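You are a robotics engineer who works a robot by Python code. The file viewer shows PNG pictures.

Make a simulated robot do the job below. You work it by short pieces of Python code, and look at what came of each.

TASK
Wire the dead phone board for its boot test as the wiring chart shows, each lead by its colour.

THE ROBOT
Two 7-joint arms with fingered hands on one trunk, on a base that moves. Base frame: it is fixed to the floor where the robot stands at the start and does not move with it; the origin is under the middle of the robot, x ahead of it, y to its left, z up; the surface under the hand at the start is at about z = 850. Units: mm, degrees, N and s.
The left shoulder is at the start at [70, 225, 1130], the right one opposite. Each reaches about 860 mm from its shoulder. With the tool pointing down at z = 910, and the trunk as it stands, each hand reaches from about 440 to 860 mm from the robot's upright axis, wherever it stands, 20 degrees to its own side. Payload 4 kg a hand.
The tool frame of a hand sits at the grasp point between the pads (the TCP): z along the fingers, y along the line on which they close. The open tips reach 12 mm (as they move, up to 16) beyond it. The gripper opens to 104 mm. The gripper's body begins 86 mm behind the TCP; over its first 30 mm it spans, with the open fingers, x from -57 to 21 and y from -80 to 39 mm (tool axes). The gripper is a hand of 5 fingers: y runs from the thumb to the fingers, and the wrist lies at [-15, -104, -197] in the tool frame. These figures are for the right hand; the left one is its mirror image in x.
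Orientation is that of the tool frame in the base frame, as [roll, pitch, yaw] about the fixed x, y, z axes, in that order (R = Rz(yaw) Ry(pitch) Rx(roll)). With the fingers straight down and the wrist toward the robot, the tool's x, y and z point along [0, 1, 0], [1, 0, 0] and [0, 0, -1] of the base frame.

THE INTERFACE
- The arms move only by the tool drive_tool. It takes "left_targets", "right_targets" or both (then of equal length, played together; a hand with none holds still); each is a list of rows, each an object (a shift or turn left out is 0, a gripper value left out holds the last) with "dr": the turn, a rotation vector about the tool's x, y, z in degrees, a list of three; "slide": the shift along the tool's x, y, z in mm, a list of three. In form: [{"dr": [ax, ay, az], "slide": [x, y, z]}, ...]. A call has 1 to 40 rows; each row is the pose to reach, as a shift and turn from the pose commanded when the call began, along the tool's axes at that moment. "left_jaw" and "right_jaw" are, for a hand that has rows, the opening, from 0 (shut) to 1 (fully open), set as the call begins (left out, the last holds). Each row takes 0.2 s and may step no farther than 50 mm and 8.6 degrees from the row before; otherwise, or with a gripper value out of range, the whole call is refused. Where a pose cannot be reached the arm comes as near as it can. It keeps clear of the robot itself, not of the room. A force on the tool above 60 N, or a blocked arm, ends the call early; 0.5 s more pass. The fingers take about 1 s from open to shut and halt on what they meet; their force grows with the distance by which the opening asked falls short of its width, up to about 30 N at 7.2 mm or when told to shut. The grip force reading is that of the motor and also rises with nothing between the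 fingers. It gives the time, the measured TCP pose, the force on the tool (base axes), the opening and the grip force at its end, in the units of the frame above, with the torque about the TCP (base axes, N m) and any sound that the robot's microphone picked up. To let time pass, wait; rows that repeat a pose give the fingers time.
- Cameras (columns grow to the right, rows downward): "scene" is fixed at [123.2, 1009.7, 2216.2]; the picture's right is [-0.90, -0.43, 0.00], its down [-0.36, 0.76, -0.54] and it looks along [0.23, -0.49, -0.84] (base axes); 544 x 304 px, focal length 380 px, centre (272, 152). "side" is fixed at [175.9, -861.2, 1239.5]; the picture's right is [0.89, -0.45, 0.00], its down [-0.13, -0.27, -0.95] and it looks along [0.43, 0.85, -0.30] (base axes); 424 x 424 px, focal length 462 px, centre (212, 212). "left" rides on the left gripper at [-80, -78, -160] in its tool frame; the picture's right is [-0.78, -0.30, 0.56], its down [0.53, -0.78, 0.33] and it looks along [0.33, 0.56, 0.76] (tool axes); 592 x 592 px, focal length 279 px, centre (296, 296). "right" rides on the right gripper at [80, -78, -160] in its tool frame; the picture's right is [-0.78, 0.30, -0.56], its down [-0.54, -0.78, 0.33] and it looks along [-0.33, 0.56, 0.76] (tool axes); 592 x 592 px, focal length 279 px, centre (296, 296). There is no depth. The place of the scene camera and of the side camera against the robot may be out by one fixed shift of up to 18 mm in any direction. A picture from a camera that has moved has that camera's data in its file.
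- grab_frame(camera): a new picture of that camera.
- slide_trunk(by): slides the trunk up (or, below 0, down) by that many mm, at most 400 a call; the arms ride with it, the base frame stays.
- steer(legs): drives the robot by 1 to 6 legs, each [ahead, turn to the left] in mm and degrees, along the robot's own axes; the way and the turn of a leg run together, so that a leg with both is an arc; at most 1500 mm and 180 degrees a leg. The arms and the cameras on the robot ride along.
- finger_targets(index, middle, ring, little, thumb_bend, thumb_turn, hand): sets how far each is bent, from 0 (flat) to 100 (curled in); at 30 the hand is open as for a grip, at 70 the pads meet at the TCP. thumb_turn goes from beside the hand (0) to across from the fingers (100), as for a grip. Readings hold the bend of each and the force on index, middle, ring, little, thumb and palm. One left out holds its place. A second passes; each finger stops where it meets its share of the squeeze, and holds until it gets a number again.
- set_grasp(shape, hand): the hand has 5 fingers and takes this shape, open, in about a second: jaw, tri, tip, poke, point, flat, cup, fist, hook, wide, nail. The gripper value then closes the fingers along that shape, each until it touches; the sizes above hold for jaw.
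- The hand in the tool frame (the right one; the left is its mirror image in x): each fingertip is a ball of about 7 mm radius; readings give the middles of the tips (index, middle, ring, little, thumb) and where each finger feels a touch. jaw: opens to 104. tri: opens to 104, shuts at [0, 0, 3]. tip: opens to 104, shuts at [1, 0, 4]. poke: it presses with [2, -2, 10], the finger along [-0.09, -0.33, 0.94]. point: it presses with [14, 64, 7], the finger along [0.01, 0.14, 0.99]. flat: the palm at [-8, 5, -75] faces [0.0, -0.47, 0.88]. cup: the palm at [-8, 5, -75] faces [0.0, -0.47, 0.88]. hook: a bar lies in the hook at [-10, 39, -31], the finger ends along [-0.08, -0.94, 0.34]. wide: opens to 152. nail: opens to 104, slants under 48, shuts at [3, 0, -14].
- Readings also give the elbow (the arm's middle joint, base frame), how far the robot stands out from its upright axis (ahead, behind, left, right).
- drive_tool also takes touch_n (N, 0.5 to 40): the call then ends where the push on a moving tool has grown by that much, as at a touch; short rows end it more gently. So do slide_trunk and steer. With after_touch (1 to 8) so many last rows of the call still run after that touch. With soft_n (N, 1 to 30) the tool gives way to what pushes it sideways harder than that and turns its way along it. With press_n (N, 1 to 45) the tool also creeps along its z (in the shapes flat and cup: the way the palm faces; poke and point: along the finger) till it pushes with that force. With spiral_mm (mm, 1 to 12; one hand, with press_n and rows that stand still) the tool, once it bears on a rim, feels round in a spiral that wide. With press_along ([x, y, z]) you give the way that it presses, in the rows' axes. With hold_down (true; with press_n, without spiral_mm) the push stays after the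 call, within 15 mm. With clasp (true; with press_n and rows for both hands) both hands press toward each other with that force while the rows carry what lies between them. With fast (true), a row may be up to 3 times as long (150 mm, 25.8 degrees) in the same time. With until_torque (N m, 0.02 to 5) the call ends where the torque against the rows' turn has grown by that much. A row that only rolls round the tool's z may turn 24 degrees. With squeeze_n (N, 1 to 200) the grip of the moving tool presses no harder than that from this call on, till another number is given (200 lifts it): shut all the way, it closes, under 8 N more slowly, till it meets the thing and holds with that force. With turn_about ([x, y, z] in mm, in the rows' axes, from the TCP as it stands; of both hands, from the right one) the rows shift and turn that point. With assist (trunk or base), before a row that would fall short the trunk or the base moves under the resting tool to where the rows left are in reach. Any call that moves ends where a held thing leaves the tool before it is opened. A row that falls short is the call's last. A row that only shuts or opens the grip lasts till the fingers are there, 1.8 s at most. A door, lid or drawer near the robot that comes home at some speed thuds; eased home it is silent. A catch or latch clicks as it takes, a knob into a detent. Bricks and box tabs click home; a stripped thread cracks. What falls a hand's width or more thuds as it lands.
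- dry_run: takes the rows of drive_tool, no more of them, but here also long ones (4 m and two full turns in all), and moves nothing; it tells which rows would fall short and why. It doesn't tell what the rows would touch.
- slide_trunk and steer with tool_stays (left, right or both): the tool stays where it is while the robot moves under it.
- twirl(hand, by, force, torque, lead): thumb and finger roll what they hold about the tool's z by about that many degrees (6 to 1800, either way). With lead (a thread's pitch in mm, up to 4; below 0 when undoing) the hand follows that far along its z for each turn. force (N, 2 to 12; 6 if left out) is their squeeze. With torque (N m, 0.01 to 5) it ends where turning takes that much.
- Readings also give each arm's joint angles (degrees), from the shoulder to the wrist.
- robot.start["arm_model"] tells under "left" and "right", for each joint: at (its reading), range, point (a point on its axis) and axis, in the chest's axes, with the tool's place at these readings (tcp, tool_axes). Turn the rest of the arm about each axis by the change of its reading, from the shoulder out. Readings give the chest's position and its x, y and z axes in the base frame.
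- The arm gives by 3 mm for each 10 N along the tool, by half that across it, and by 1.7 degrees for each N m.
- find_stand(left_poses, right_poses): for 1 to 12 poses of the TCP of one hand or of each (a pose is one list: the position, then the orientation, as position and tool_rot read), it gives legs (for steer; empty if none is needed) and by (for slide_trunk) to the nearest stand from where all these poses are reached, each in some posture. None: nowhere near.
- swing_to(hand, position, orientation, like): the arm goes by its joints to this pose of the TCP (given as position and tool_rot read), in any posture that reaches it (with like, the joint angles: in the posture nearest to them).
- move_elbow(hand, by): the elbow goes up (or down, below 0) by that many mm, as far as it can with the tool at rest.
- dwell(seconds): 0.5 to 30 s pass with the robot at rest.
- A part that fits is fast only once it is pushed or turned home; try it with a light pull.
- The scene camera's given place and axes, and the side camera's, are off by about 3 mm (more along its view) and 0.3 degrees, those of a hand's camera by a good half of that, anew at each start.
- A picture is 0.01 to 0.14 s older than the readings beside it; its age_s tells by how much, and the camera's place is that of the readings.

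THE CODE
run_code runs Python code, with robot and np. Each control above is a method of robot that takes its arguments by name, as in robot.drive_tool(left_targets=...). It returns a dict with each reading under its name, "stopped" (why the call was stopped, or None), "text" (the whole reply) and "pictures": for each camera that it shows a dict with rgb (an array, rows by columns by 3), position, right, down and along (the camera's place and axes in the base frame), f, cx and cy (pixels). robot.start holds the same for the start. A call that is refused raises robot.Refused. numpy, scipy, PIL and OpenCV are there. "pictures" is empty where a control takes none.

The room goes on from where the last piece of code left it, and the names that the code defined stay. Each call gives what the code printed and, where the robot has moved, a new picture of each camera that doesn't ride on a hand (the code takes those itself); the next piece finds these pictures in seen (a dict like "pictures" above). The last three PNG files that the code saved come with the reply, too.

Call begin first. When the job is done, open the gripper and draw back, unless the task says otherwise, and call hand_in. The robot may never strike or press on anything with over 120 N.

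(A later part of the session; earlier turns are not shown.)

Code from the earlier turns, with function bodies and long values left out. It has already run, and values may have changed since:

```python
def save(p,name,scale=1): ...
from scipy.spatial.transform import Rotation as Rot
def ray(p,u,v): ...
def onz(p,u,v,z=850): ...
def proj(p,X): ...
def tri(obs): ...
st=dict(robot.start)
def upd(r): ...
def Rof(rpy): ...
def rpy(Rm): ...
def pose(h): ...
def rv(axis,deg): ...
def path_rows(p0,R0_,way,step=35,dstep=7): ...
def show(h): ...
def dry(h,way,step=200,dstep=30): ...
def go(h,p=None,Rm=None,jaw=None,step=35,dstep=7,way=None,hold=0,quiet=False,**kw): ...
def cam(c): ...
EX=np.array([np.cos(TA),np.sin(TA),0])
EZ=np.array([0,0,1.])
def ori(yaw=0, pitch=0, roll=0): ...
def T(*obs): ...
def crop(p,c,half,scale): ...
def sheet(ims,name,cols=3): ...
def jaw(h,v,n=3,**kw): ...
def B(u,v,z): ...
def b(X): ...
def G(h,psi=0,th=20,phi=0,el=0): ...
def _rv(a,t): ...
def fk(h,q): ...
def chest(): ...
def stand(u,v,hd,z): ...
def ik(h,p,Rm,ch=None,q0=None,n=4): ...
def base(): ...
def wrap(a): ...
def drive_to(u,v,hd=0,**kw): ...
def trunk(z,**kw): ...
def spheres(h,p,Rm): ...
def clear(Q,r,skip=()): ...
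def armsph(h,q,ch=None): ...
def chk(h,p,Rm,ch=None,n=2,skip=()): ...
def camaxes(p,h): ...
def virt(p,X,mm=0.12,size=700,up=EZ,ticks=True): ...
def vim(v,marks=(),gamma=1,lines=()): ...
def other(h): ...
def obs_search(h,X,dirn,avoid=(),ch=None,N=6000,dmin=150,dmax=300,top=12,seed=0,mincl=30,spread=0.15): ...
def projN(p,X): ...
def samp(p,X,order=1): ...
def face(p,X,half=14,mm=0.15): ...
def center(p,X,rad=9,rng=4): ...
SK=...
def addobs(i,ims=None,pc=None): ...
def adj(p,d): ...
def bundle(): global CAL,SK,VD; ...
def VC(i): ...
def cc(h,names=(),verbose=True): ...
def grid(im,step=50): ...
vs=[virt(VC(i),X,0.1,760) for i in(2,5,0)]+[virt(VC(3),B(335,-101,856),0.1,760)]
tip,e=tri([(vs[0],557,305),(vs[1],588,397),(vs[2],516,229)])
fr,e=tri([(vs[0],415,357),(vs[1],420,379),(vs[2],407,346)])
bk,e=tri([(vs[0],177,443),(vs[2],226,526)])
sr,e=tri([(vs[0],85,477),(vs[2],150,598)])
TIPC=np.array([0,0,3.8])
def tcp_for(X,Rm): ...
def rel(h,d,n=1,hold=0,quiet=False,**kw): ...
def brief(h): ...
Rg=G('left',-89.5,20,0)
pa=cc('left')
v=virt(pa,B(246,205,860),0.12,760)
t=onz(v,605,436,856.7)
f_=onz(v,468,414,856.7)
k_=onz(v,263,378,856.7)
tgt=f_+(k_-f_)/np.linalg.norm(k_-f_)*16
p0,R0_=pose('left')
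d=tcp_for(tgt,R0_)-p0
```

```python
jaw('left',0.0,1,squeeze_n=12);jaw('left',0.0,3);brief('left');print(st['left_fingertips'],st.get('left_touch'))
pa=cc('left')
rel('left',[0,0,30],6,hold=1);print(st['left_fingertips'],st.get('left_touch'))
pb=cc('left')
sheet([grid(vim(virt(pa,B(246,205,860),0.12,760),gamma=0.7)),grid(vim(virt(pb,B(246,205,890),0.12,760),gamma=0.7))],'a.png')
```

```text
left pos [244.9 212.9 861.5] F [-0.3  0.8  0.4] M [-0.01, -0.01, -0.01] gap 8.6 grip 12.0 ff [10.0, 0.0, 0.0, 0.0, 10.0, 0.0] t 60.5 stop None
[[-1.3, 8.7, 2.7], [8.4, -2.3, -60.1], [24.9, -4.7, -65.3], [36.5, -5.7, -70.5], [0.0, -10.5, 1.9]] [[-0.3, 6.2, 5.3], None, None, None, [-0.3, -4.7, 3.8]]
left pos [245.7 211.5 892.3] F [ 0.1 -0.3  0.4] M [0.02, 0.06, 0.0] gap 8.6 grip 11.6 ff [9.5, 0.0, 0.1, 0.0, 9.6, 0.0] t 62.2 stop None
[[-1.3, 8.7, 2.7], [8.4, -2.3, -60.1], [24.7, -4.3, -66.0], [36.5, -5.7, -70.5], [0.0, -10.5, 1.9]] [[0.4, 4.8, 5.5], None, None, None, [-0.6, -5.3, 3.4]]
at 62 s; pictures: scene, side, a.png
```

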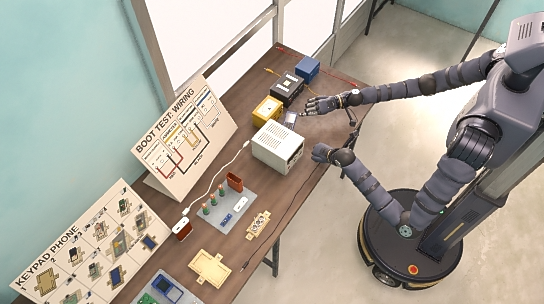

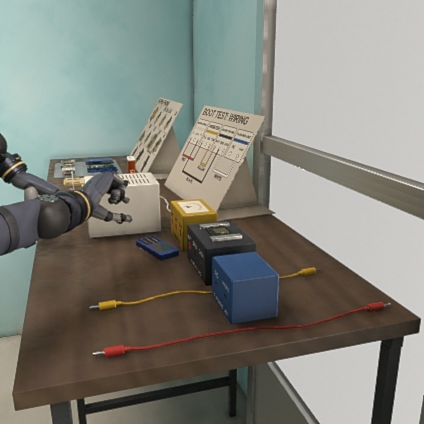

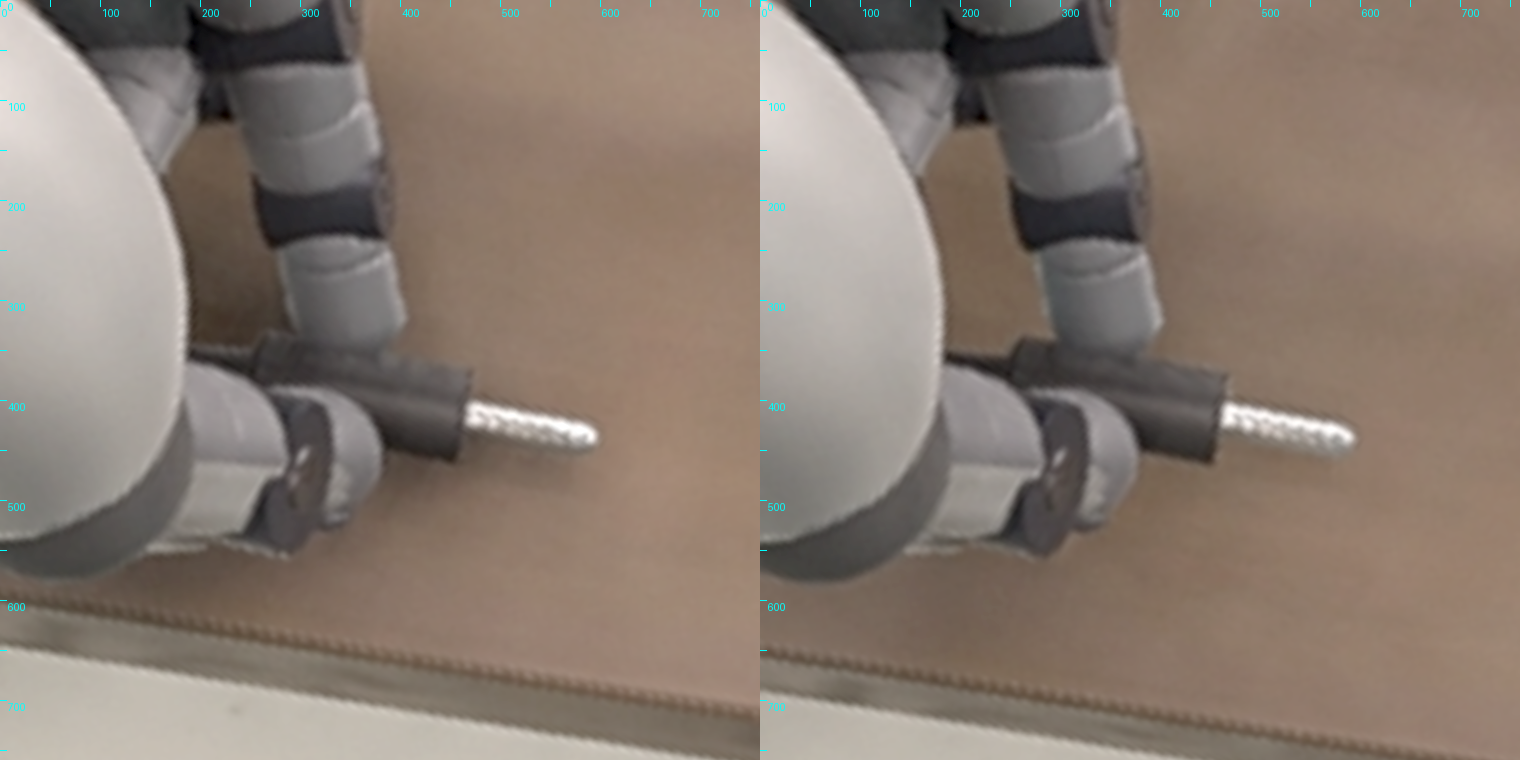

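```python
way=[(B(262,235,905),G('left',-45,20,10)),(B(284,263,898),G('left',-1.2,20,22))]
print(dry('left',way))
go('left',way=way,dstep=4,hold=1);print(st['left_fingertips'],st.get('left_touch'))
pl=cc('left',['5A','mA','COM','BATT','GND','PC','PHONE']);pr=cc('right',['plus','earth','minus','5A','mA','COM','BATT'])
X=B(310,262,893)
vl=virt(pl,X,0.12,760,up=EX);vr=virt(pr,X,0.12,760)
sheet([grid(vim(v,gamma=0.7,marks=[SK['minus']])) for v in(vl,vr)],'a.png');save(pl,'l.png',2)
```

```text
every row is in reach
left fingertips at the last pose, as now bent (base frame): [[327.0, 221.0, 892.0], [299.0, 236.0, 947.0], [281.0, 238.0, 949.0], [268.0, 239.0, 949.0], [322.0, 203.0, 900.0]]
left pos [324.7, 212.9, 898.6] rot [-156.6, 18.7, 177.0] F [-1.0, -0.8, -0.3] gap 8.6 grip 12.0 ff [8.7, 0.0, 0.0, 0.0, 9.2, 0.0] q [14.3, 11.9, -3.6, 104.4, -3.9, -101.9, 99.4] elb [-38.0, 276.0, 979.0] t 67.4 stop None
   err [0.8 0.9 0.6] 0.2
[[-1.3, 8.7, 2.7], [8.4, -2.3, -60.1], [24.7, -4.3, -66.0], [36.5, -5.7, -70.5], [0.1, -9.5, 1.9]] [[0.3, 6.1, 4.8], None, None, None, [0.0, -4.7, 4.4]]
   right plus 0.1 [-0.  -0.1 -0.4];   right earth 0.11 [-0.  -0.1 -0.4];   right minus 0.1 [-0.  -0.  -0.3];   right 5A 0.45 [ 0.  -0.2 -0.4];   right mA 0.15 [-0.  -0.1 -0.3];   right COM 0.05 [-0.  -0.1 -0.2];   right BATT 0.05 [ 0.  -0.1 -0.3]; fix [0.11, -0.03, 0.08, 0.02, 0.04, 0.03]
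at 67 s; pictures: scene, side, a.png, l.png
```

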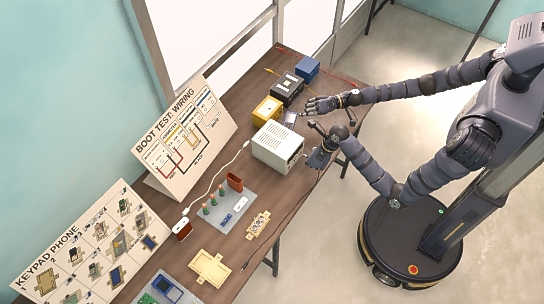

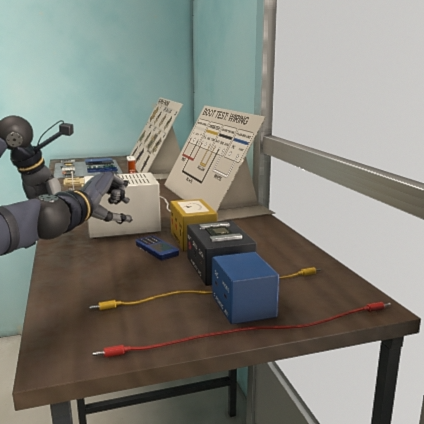

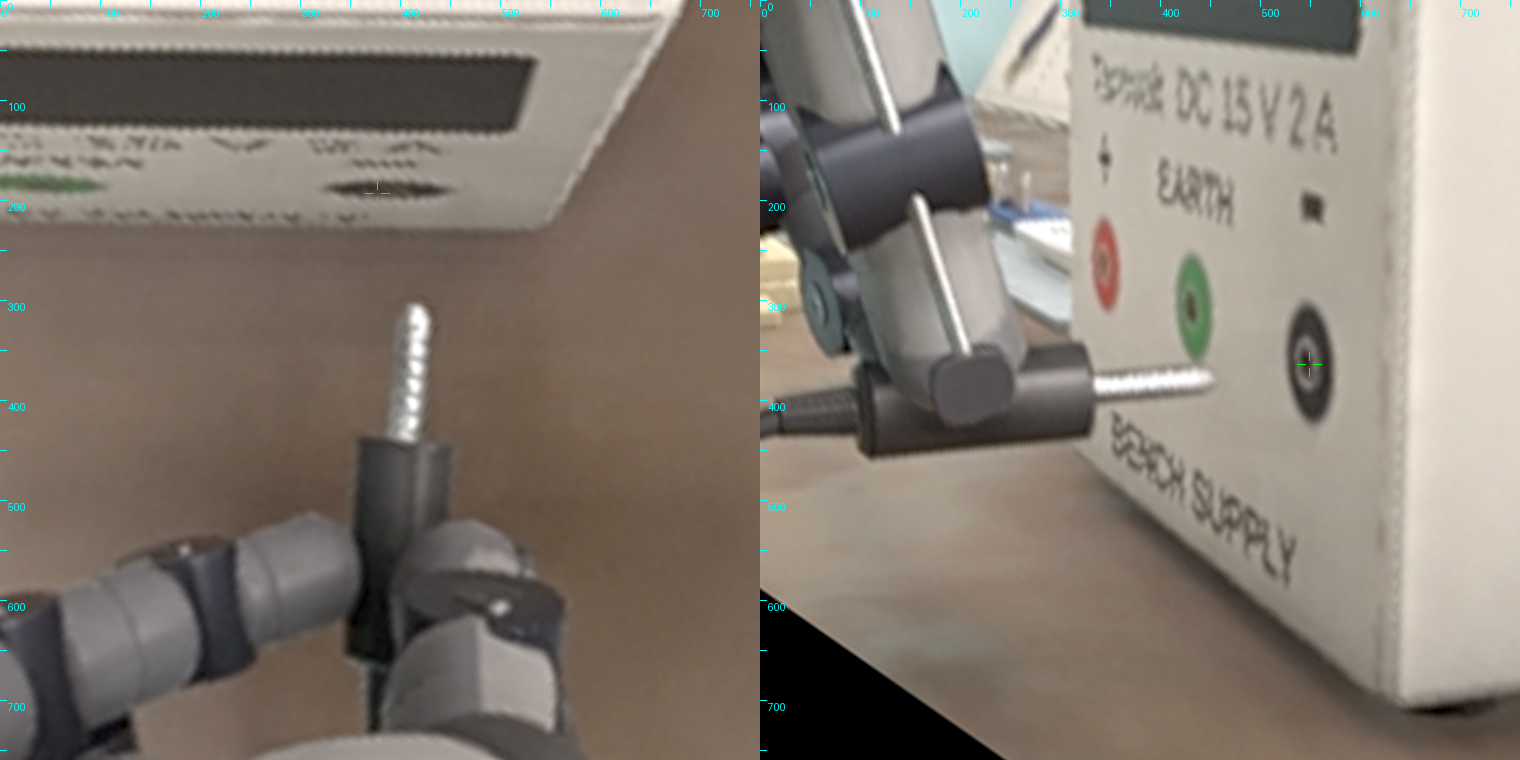

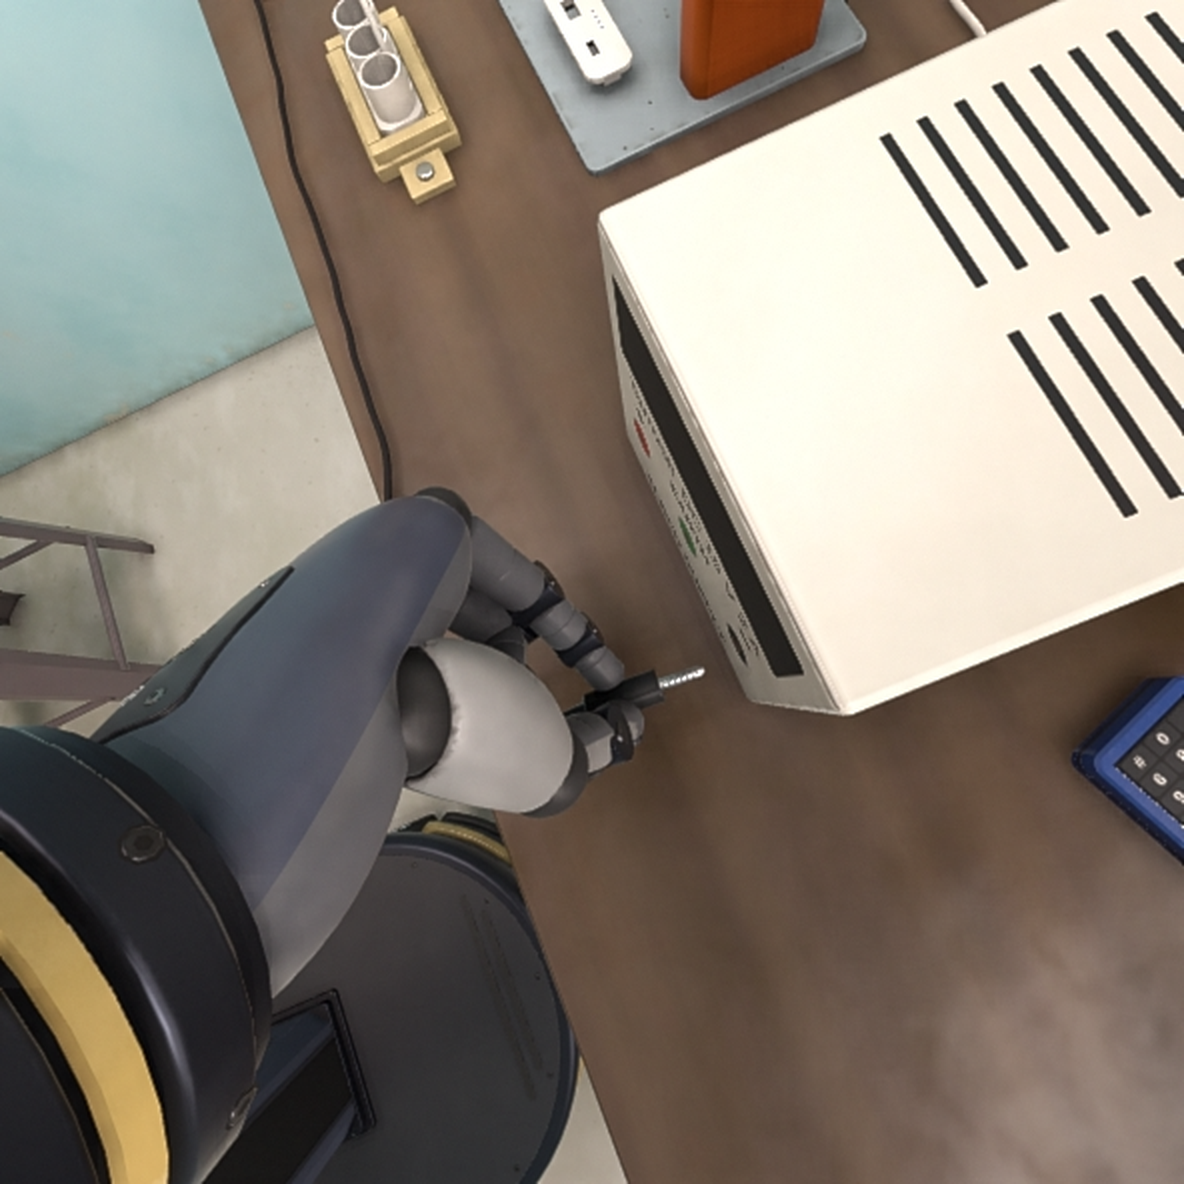

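```python
def recen(v,X,uv):
    q=dict(v);e=np.array(uv)-proj(v,X);q['cx']=v['cx']+e[0];q['cy']=v['cy']+e[1];return q
SPSI={n:0. for n in SK};SPSI.update(plus=-1.15,earth=-1.15,minus=-1.15)
def sax(n): return rv(EZ,SPSI[n])@EX
def meas(n,va,ca,vb,cb):
    # clicks: socket (or None), tip, then points further back on the axis
    if ca[0] is not None: va=recen(va,SK[n],ca[0])
    if cb[0] is not None: vb=recen(vb,SK[n],cb[0])
    tip,e=tri([(va,*ca[1]),(vb,*cb[1])])
    N=[]
    for v,c in((va,ca),(vb,cb)):
        D=np.array([ray(v,*uv)[1] for uv in c[1:]]);N.append(np.linalg.svd(D)[2][-1])
    d=np.cross(*N);d/=np.linalg.norm(d);d*=np.sign(d@EX);db=b(d)
    print('tip-socket',np.round(b(tip-SK[n]),2).tolist(),'res',e,'heading',round(np.degrees(np.arctan2(db[1],db[0]))-SPSI[n],1),'elev',round(np.degrees(np.arcsin(db[2])),1))
    return tip,d
tip,d=meas('minus',vl,[(386,189),(416,304),(404.5,441),(392,655)],vr,[None,(454,379),(326,388),(108,411)])
def align(h,n,tip,d,standoff,extra=None,**kw):
    p0,R0_=pose(h);a=sax(n);w=np.cross(d,a);dR=Rot.from_rotvec(w/np.linalg.norm(w)*np.arcsin(np.linalg.norm(w))).as_matrix()
    if extra is not None: dR=extra@dR
    goal=SK[n]-a*standoff;p1=goal+dR@(p0-tip)
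    go(h,p1,dR@R0_,step=4,dstep=2,hold=1,quiet=True,**kw);brief(h)
def look(n,h,X=None,fixn=(),mm=0.12,gamma=0.7,size=760):
    global va,vb,pa,pb
    X=SK[n]-sax(n)*18 if X is None else X
    pa=cc(h);pb=cc(other(h),fixn,False)
    va=virt(pa,X,mm,size,up=EX);vb=virt(pb,X,mm,size)
    sheet([grid(vim(v,gamma=gamma,marks=[SK[n]])) for v in(va,vb)],'a.png')
    print('socket px',proj(va,SK[n]),proj(vb,SK[n]))
```

```text
tip-socket [-13.97, -3.55, -0.15] res [[-0.4, 1.0], [1.0, -0.1]] heading -2.8 elev 1.9
at 67 s; pictures: none, as the robot has not moved
```

```python
align('left','minus',tip,d,5,jaw=0.0,squeeze_n=20)
upd(robot.dwell(seconds=0.5));brief('left')
look('minus','left',fixn=['plus','5A','mA','COM','BATT'],mm=0.1)
```

```text
left pos [292.5 265.4 899.4] F [-0.5 -0.2  0. ] M [0.01, 0.0, -0.02] gap 7.0 grip 7.2 ff [5.6, 0.0, 0.1, 0.0, 5.8, 0.0] t 68.7 stop None
left pos [292.7 265.3 899.5] F [-0.5  0.9 -0.4] M [-0.02, 0.0, 0.0] gap 7.0 grip 7.7 ff [5.5, 0.1, 0.1, 0.0, 5.6, 0.1] t 69.2 stop None
socket px [383.1 199.3] [545.1 367.3]
at 69 s; pictures: scene, side, a.png
```

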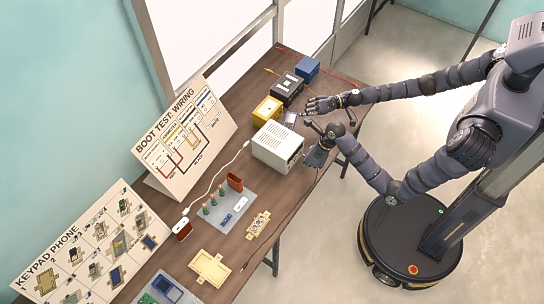

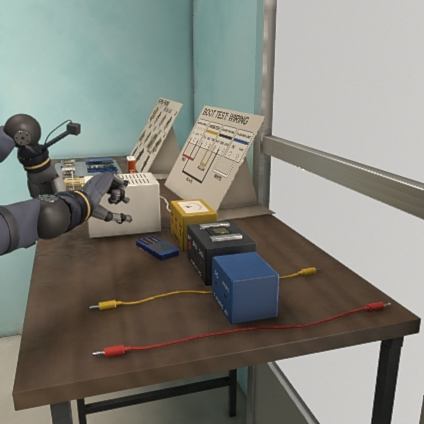

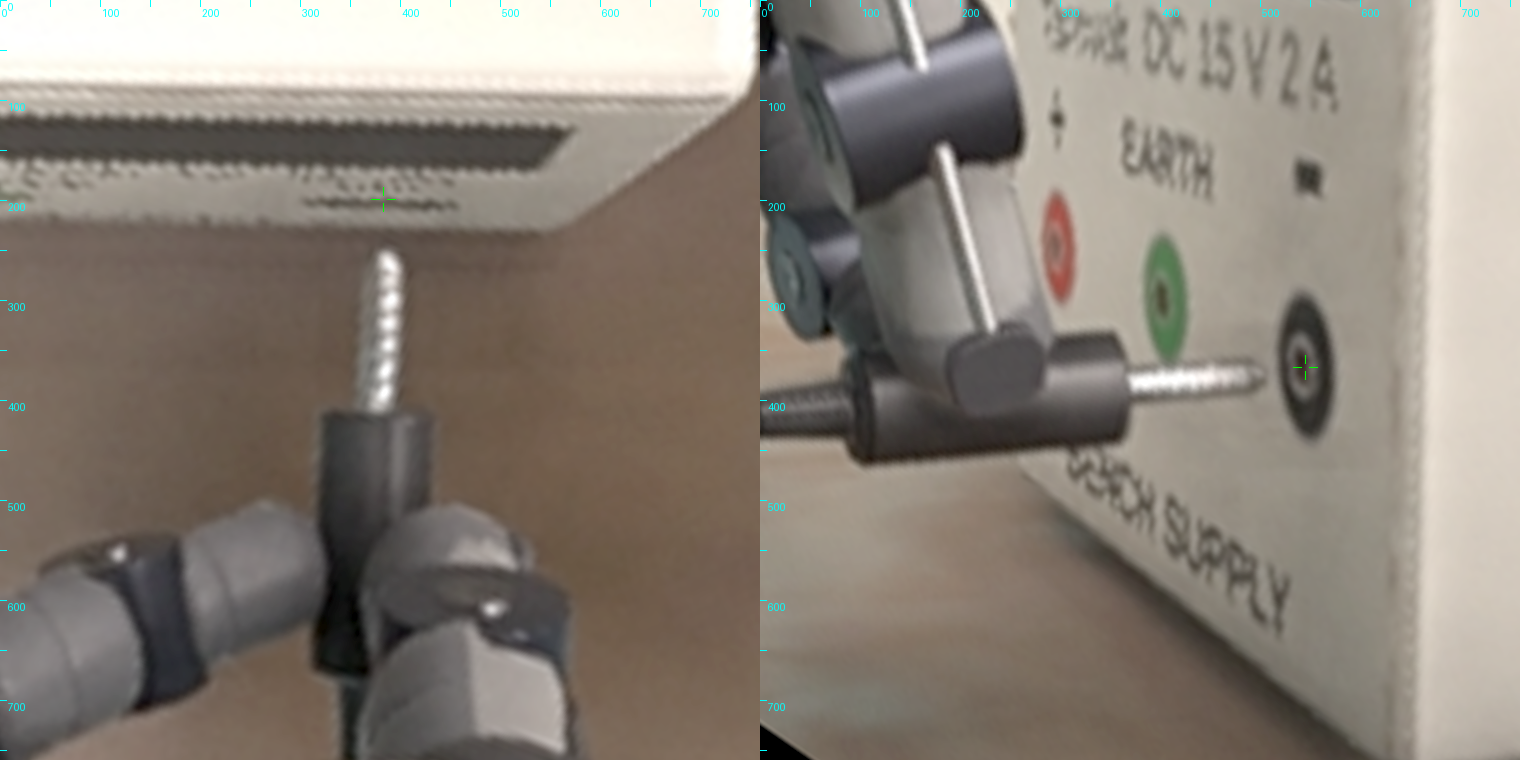

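```python
print(st['left_fingertips'],st.get('left_touch'))
tip,d=meas('minus',va,[(381,204),(385,250),(376,412),(367,670)],vb,[None,(505,376),(358,386),(98,411)])
align('left','minus',tip,d,3)
def push(h,n,dist,step=1.0,touch=4):
    k=int(np.ceil(abs(dist)/step));p0=pose(h)[0]
    rel(h,sax(n)*dist,k,touch_n=touch,hold=0);print('   moved',b(pose(h)[0]-p0))
push('left','minus',9,touch=3)
look('minus','left',fixn=['plus','5A','mA','COM','BATT'],mm=0.1)
```

```text
[[-2.4, 9.8, 4.4], [7.8, -3.0, -52.8], [24.3, -6.1, -60.8], [36.3, -6.9, -66.8], [-1.2, -9.1, 1.7]] [[-0.9, 6.3, 5.6], None, None, None, [-0.1, -4.5, 5.6]]
tip-socket [-4.6, -0.38, -0.49] res [[-0.1, 0.3], [0.4, -0.0]] heading -1.3 elev 1.0
left pos [294.7 264.8 900.9] F [ 0.2 -0.6 -0.2] M [-0.02, 0.03, 0.04] gap 7.0 grip 7.6 ff [5.5, 0.1, 0.1, 0.0, 5.6, 0.0] t 70.1 stop None
left pos [302.8 264.8 899.9] F [-1.5 -0.8  0.3] M [0.02, 0.0, -0.03] gap 7.2 grip 7.1 ff [5.6, 0.0, 0.1, 0.0, 6.2, 0.0] t 72.4 stop None
   moved [ 8.1  0.1 -1. ]
socket px [383.1 198.8] [545.  367.2]
at 72 s; pictures: scene, side, a.png
```

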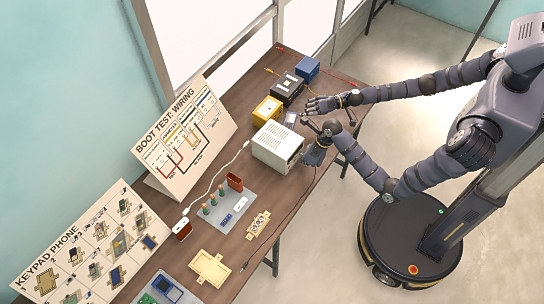

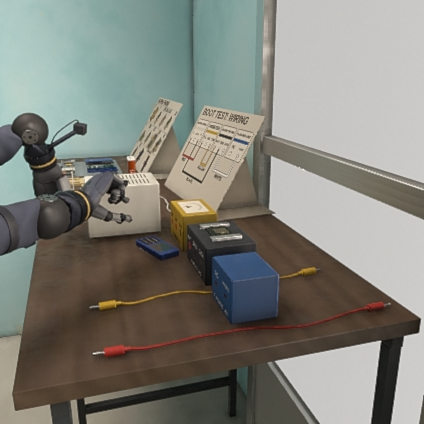

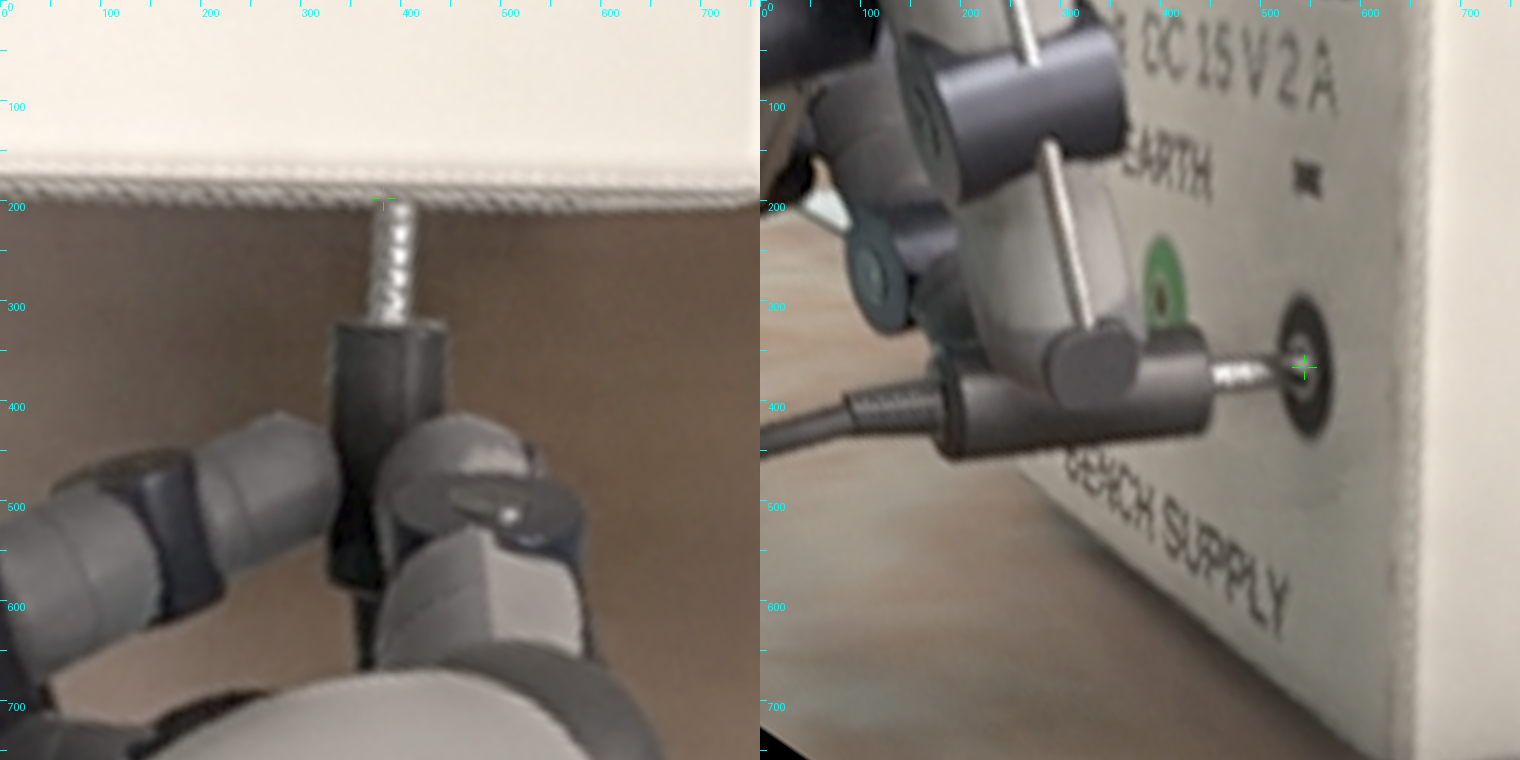

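```python
for i in range(6):
    r=rel('left',sax('minus')*2,2,hold=2,touch_n=8)
    extra=[l for l in r['text'].split('\n') if 'sound' in l or 'click' in l or 'hear' in l];print(extra)
    if r['stopped'] or abs(b(st['left_wrist_force'])[0])>7: break
look('minus','left',fixn=['plus','5A','mA','COM','BATT'],mm=0.1)
```

```text
left pos [303.2 264.9 900.5] F [-2.   0.6 -0.1] M [-0.03, 0.0, 0.0] gap 7.3 grip 8.2 ff [5.7, 0.0, 0.0, 0.1, 6.2, 0.0] t 73.3 stop None
[]
left pos [306.1 265.1 900.2] F [-2.9  1.1  0.6] M [0.03, 0.02, -0.01] gap 7.3 grip 7.1 ff [5.6, 0.1, 0.0, 0.0, 6.0, 0.1] t 74.3 stop None
[]
left pos [307.2 264.9 899.9] F [-2.5  0.7  0.4] M [0.02, 0.05, 0.0] gap 7.3 grip 7.0 ff [5.8, 0.0, 0.0, 0.0, 6.1, 0.0] t 75.3 stop None
[]
left pos [307.6 265.7 899.8] F [-4.7  0.2 -0.1] M [-0.03, -0.02, 0.0] gap 7.3 grip 7.9 ff [5.8, 0.1, 0.0, 0.0, 6.3, 0.1] t 76.3 stop None
[]
left pos [310.4 265.8 900.4] F [-3.8  0.4  2. ] M [0.02, 0.02, -0.06] gap 9.4 grip 4.8 ff [3.1, 0.1, 0.0, 0.0, 3.1, 0.1] t 77.6 stop None
[]
left pos [314.1 264.5 901.9] F [-2.9  0.7  3.1] M [0.0, 0.01, -0.01] gap 6.9 grip 4.8 ff [2.0, 0.0, 0.0, 0.0, 4.1, 0.0] t 78.6 stop None
[]
socket px [383.2 199.1] [544.8 367.1]
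at 79 s; pictures: scene, side, a.png
```

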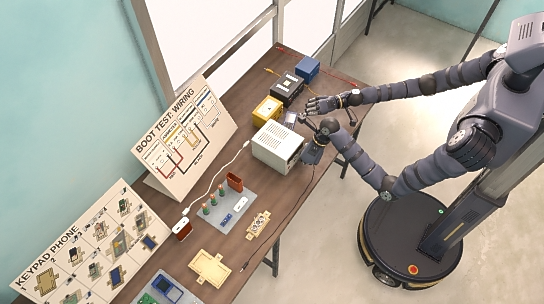

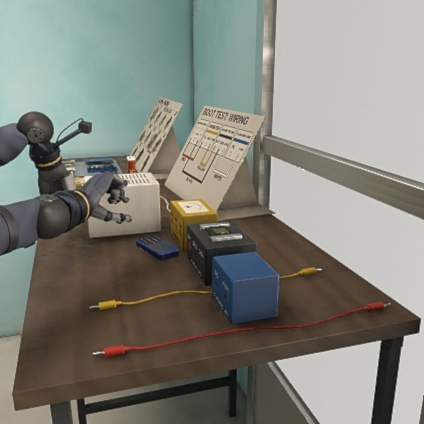

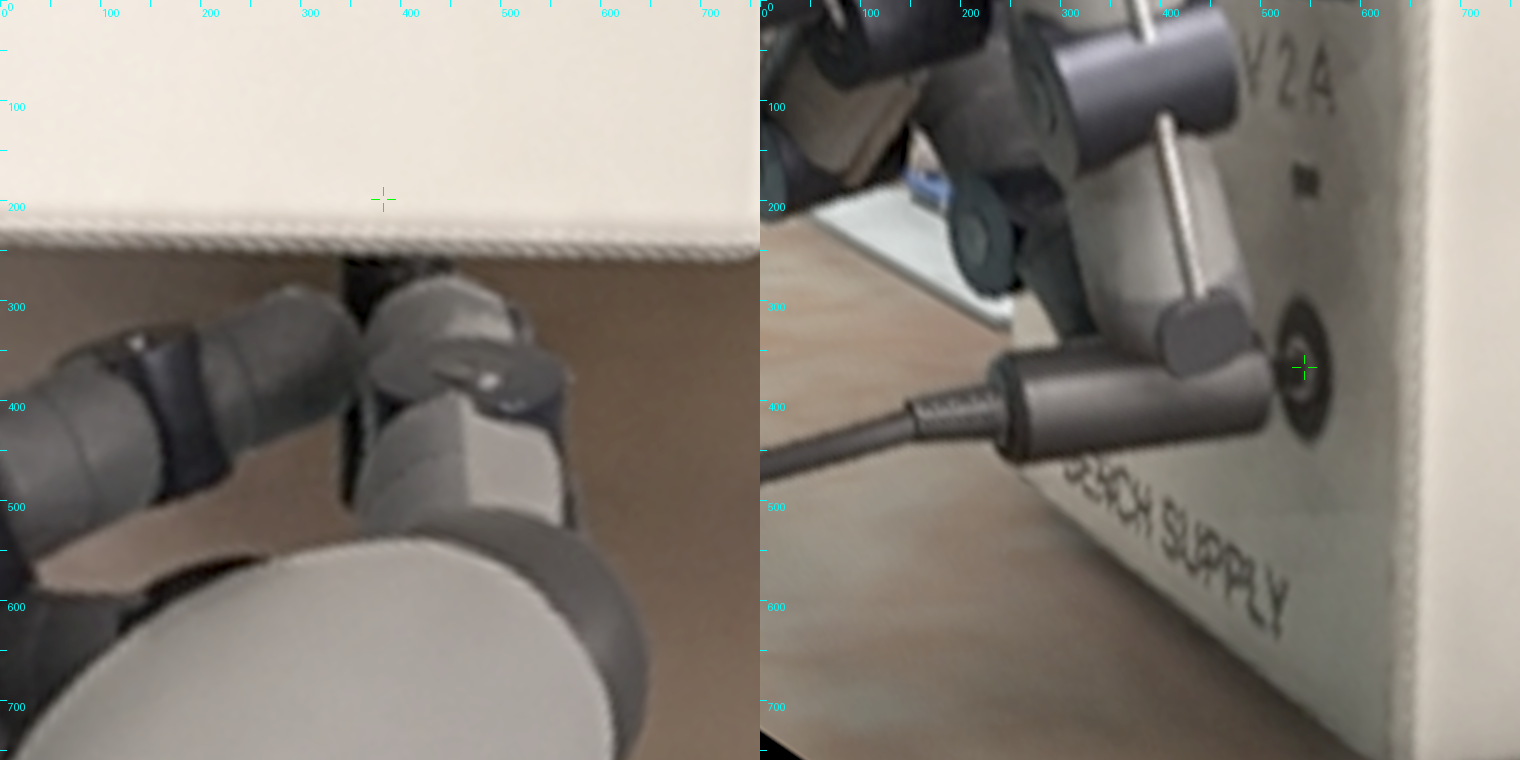

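```python
jaw('left',0.22,3);brief('left');print(st['left_fingertips'])
Rg=G('left',-1.2,20,15)
Xg=SK['minus']-sax('minus')*(5+19)
go('left',Xg-Rg@np.array([0,0,1.5]),Rg,step=4,dstep=3,hold=1,quiet=True);brief('left')
look('minus','left',fixn=['plus','5A','mA','COM','BATT'],mm=0.1)
```

```text
left pos [314.1 265.  902.1] F [-0.2  0.8  0.3] M [0.01, 0.0, 0.01] gap 22.6 grip 0.0 ff [0.0, 0.0, 0.0, 0.1, 0.1, 0.0] t 80.8 stop None
[[-0.3, 17.9, 3.9], [9.3, -3.3, -46.7], [25.8, -7.1, -55.8], [35.7, -7.7, -62.2], [0.2, -19.4, 2.8]]
left pos [308.4 263.3 893.7] F [ 0.1 -0.6  0.5] M [0.0, 0.0, 0.01] gap 22.6 grip 0.2 ff [0.0, 0.0, 0.0, 0.0, 0.1, 0.0] t 81.8 stop None
socket px [383.1 198.8] [545.2 366.7]
at 82 s; pictures: scene, side, a.png
```

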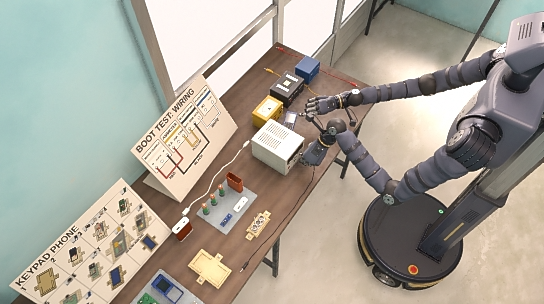

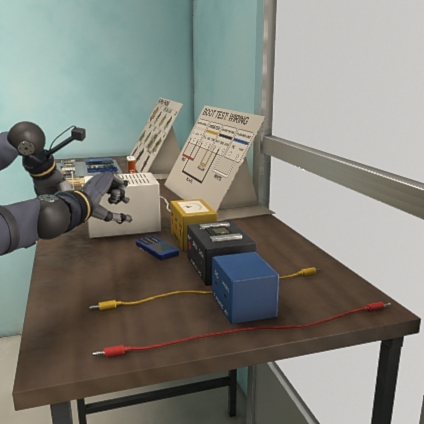

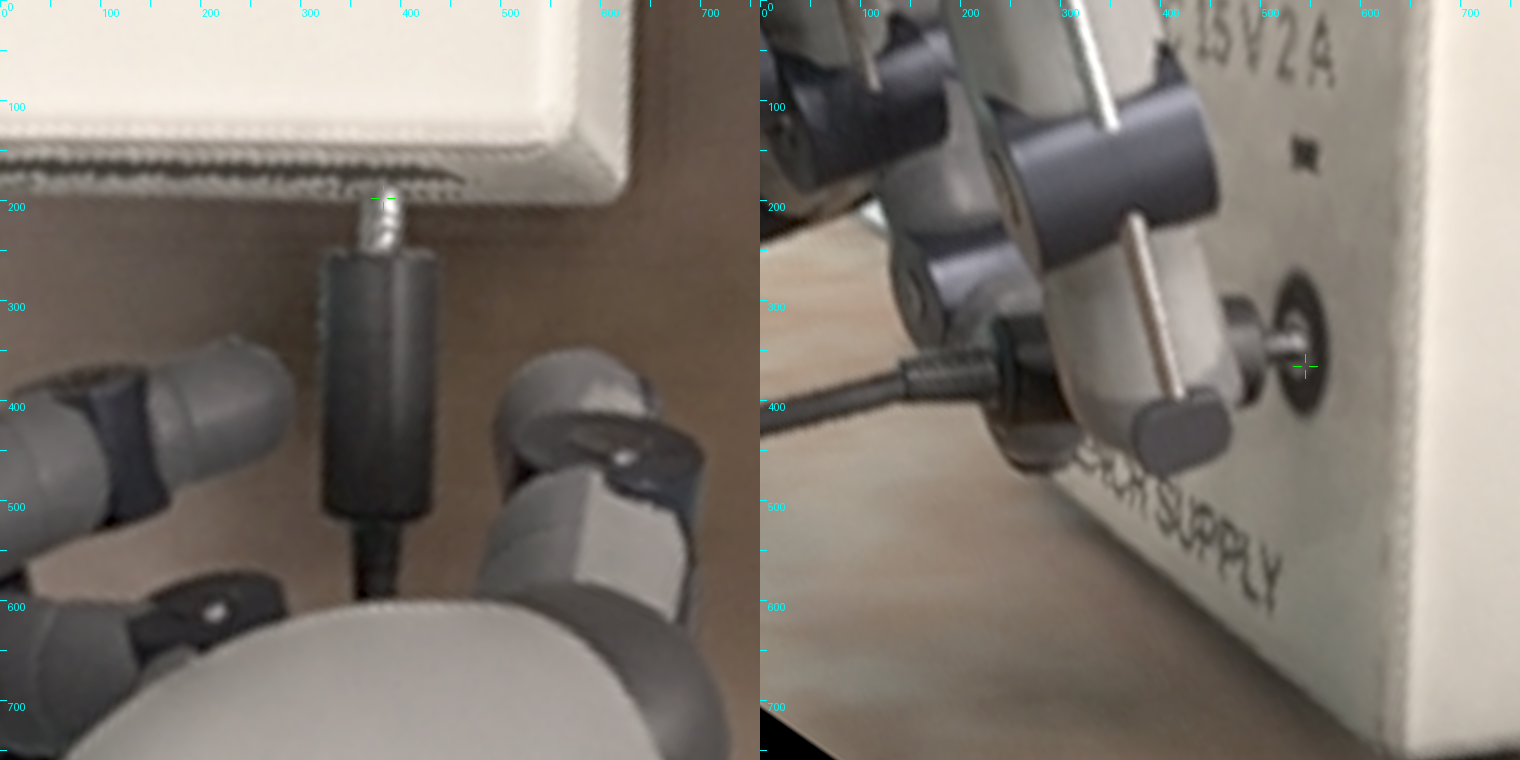

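```python
p=cc('right',['plus','earth','minus','5A','mA','COM','BATT']);print()
brief('right')
p=cc('right',['5A','mA','COM','BATT'])
vb=virt(p,SK['minus']-sax('minus')*18,0.1,760)
sheet([grid(vim(vb,gamma=0.7,marks=[SK['minus']]))],'a.png');save(p,'r.png',2)
```

```text
right plus 0.38 [-0.  -2.7 -2. ];   right earth 1.43 [ 0.   3.1 -0.3];   right minus 0.64 [-0.   0.5  0.3];   right 5A 0.47 [ 0.   0.4 -0.2];   right mA 0.14 [-0.   0.4 -0.2];   right COM 0.04 [ 0.   0.5 -0.2];   right BATT 0.08 [ 0.   0.5 -0.3]; fix [2.93, 0.05, -0.42, -0.03, -0.31, 0.38]

right pos [409.  124.5 954.1] F [0.6 0.  0. ] M [0.01, -0.03, 0.0] gap 29.0 grip 0.1 ff [0.0, 0.1, 0.0, 0.1, 0.1, 0.0] t 81.8 stop None
   right 5A 0.46 [-0.   0.4 -0.2];   right mA 0.15 [-0.   0.4 -0.2];   right COM 0.04 [-0.   0.5 -0.2];   right BATT 0.07 [ 0.   0.5 -0.3]; fix [0.19, 0.05, -0.17, -0.03, 0.02, -0.07]
at 82 s; pictures: a.png, r.png
```

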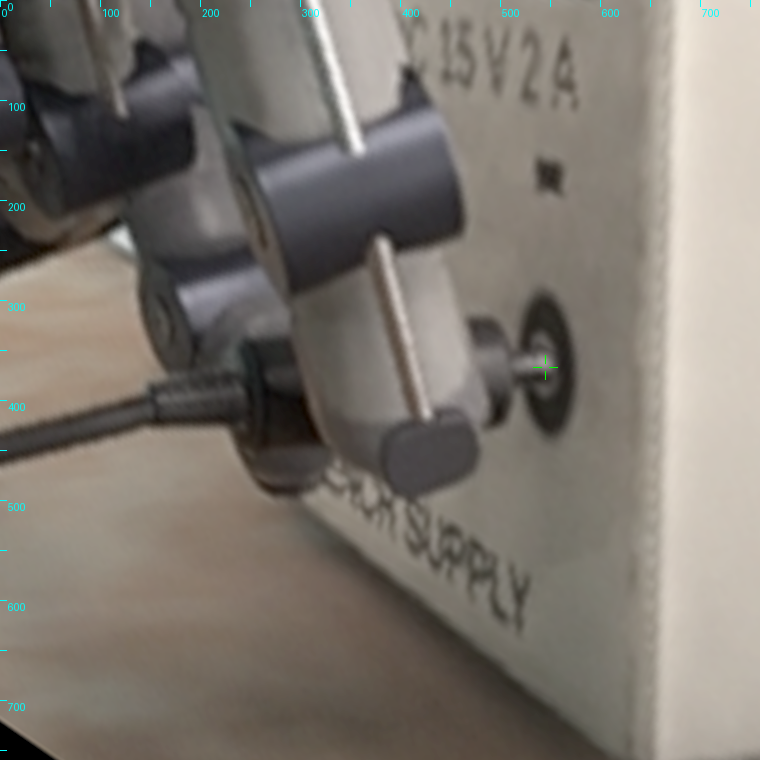

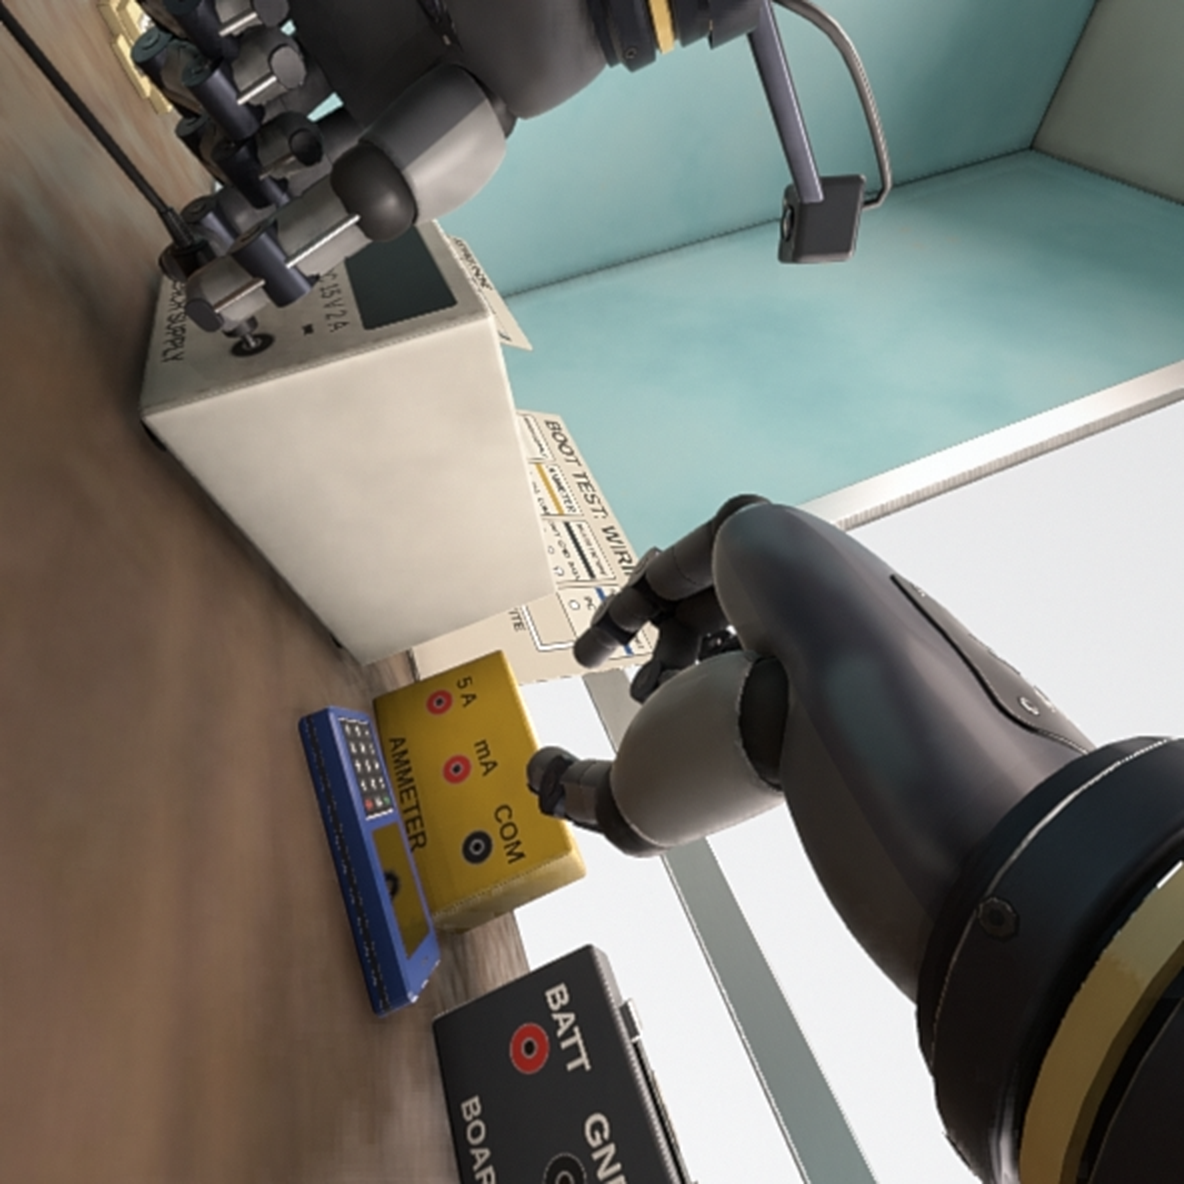

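```python
rel('left',B(-3,0.5,0),1,hold=1)
jaw('left',0.0,1,squeeze_n=20);jaw('left',0.0,4);brief('left');print(st['left_fingertips'],st.get('left_touch'))
look('minus','left',fixn=['5A','mA','COM','BATT'],mm=0.1)
```

```text
left pos [304.2 263.3 892.4] F [ 0.4 -0.2 -0.2] M [-0.03, 0.0, -0.03] gap 22.6 grip 0.0 ff [0.1, 0.0, 0.0, 0.1, 0.0, 0.1] t 82.3 stop None
left pos [304.4 262.4 893.1] F [-1.1 -2.  -0.3] M [0.0, 0.01, -0.03] gap 6.7 grip 20.1 ff [16.9, 0.1, 0.0, 0.2, 18.3, 0.0] t 84.8 stop None
[[-2.8, 10.0, 4.1], [8.4, -1.6, -58.3], [25.0, -4.5, -66.2], [37.2, -5.1, -70.9], [-0.4, -9.5, 1.4]] [[-1.7, 7.3, 1.5], None, None, None, [-1.3, -3.7, 1.2]]
socket px [383.1 198.9] [545.1 367.2]
at 85 s; pictures: scene, side, a.png
```

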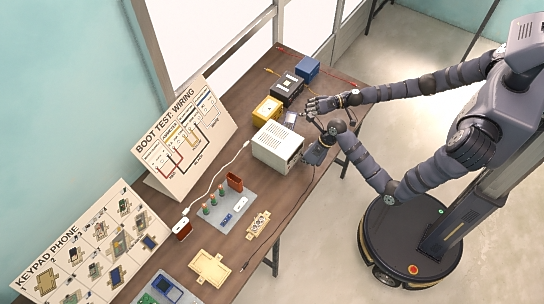

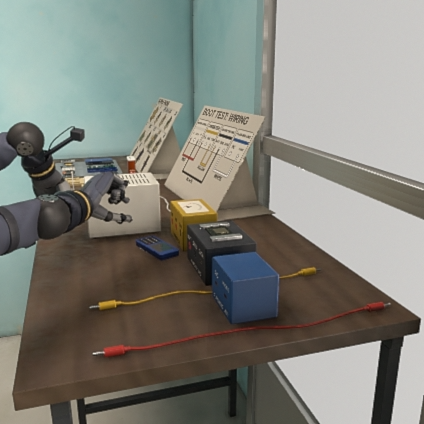

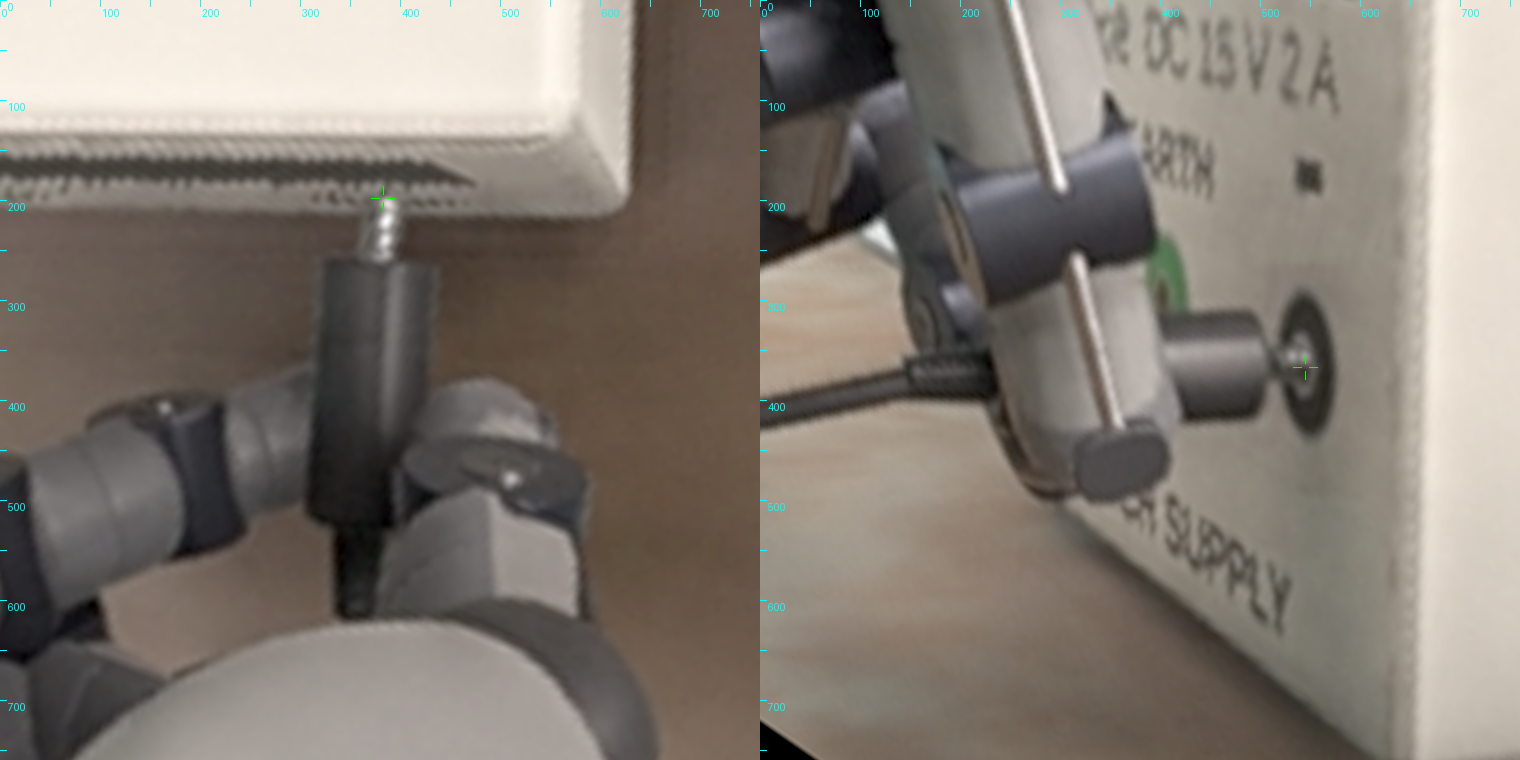

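```python
rel('left',B(0,-1.1,-1.0),1,hold=2)
def extra(r):
    ks=('sound','click','hear','thud','micro')
    e=[l for l in r['text'].split('\n') if any(k in l for k in ks)]
    if e: print('   !!',e)
for i in range(6):
    r=rel('left',sax('minus')*2,2,hold=2,touch_n=8);extra(r)
    if r['stopped'] or abs(b(st['left_wrist_force'])[0])>11: break
look('minus','left',fixn=['5A','mA','COM','BATT'],mm=0.1)
```

```text
left pos [304.4 262.2 892.7] F [-0.4 -1.  -0.9] M [-0.01, 0.02, 0.0] gap 6.7 grip 19.9 ff [16.1, 0.0, 0.0, 0.0, 17.4, 0.0] t 85.7 stop None
left pos [304.7 262.1 892.6] F [-2.7 -1.  -0.9] M [0.0, 0.02, 0.01] gap 6.7 grip 20.3 ff [16.0, 0.0, 0.0, 0.0, 17.0, 0.0] t 86.7 stop None
left pos [307.  261.8 890.5] F [-6.1 -0.9  0.6] M [0.01, -0.03, 0.02] gap 6.7 grip 19.7 ff [15.6, 0.0, 0.0, 0.0, 16.3, 0.0] t 87.7 stop None
left pos [307.5 262.1 890.1] F [-8.  -0.6 -0.7] M [0.02, 0.0, 0.06] gap 6.9 grip 20.4 ff [15.0, 0.0, 0.1, 0.1, 16.4, 0.1] t 88.7 stop None
left pos [307.  261.9 890.6] F [-10.9  -1.2  -1. ] M [0.01, 0.02, 0.06] gap 6.9 grip 20.6 ff [15.3, 0.0, 0.0, 0.1, 16.5, 0.1] t 89.7 stop None
left pos [308.2 261.6 890.2] F [-13.2  -0.9  -0.7] M [0.01, 0.04, 0.04] gap 6.9 grip 20.2 ff [15.4, 0.1, 0.0, 0.0, 17.3, 0.0] t 90.7 stop None
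socket px [383.1 198.7] [544.7 367.1]
at 91 s; pictures: scene, side, a.png
```

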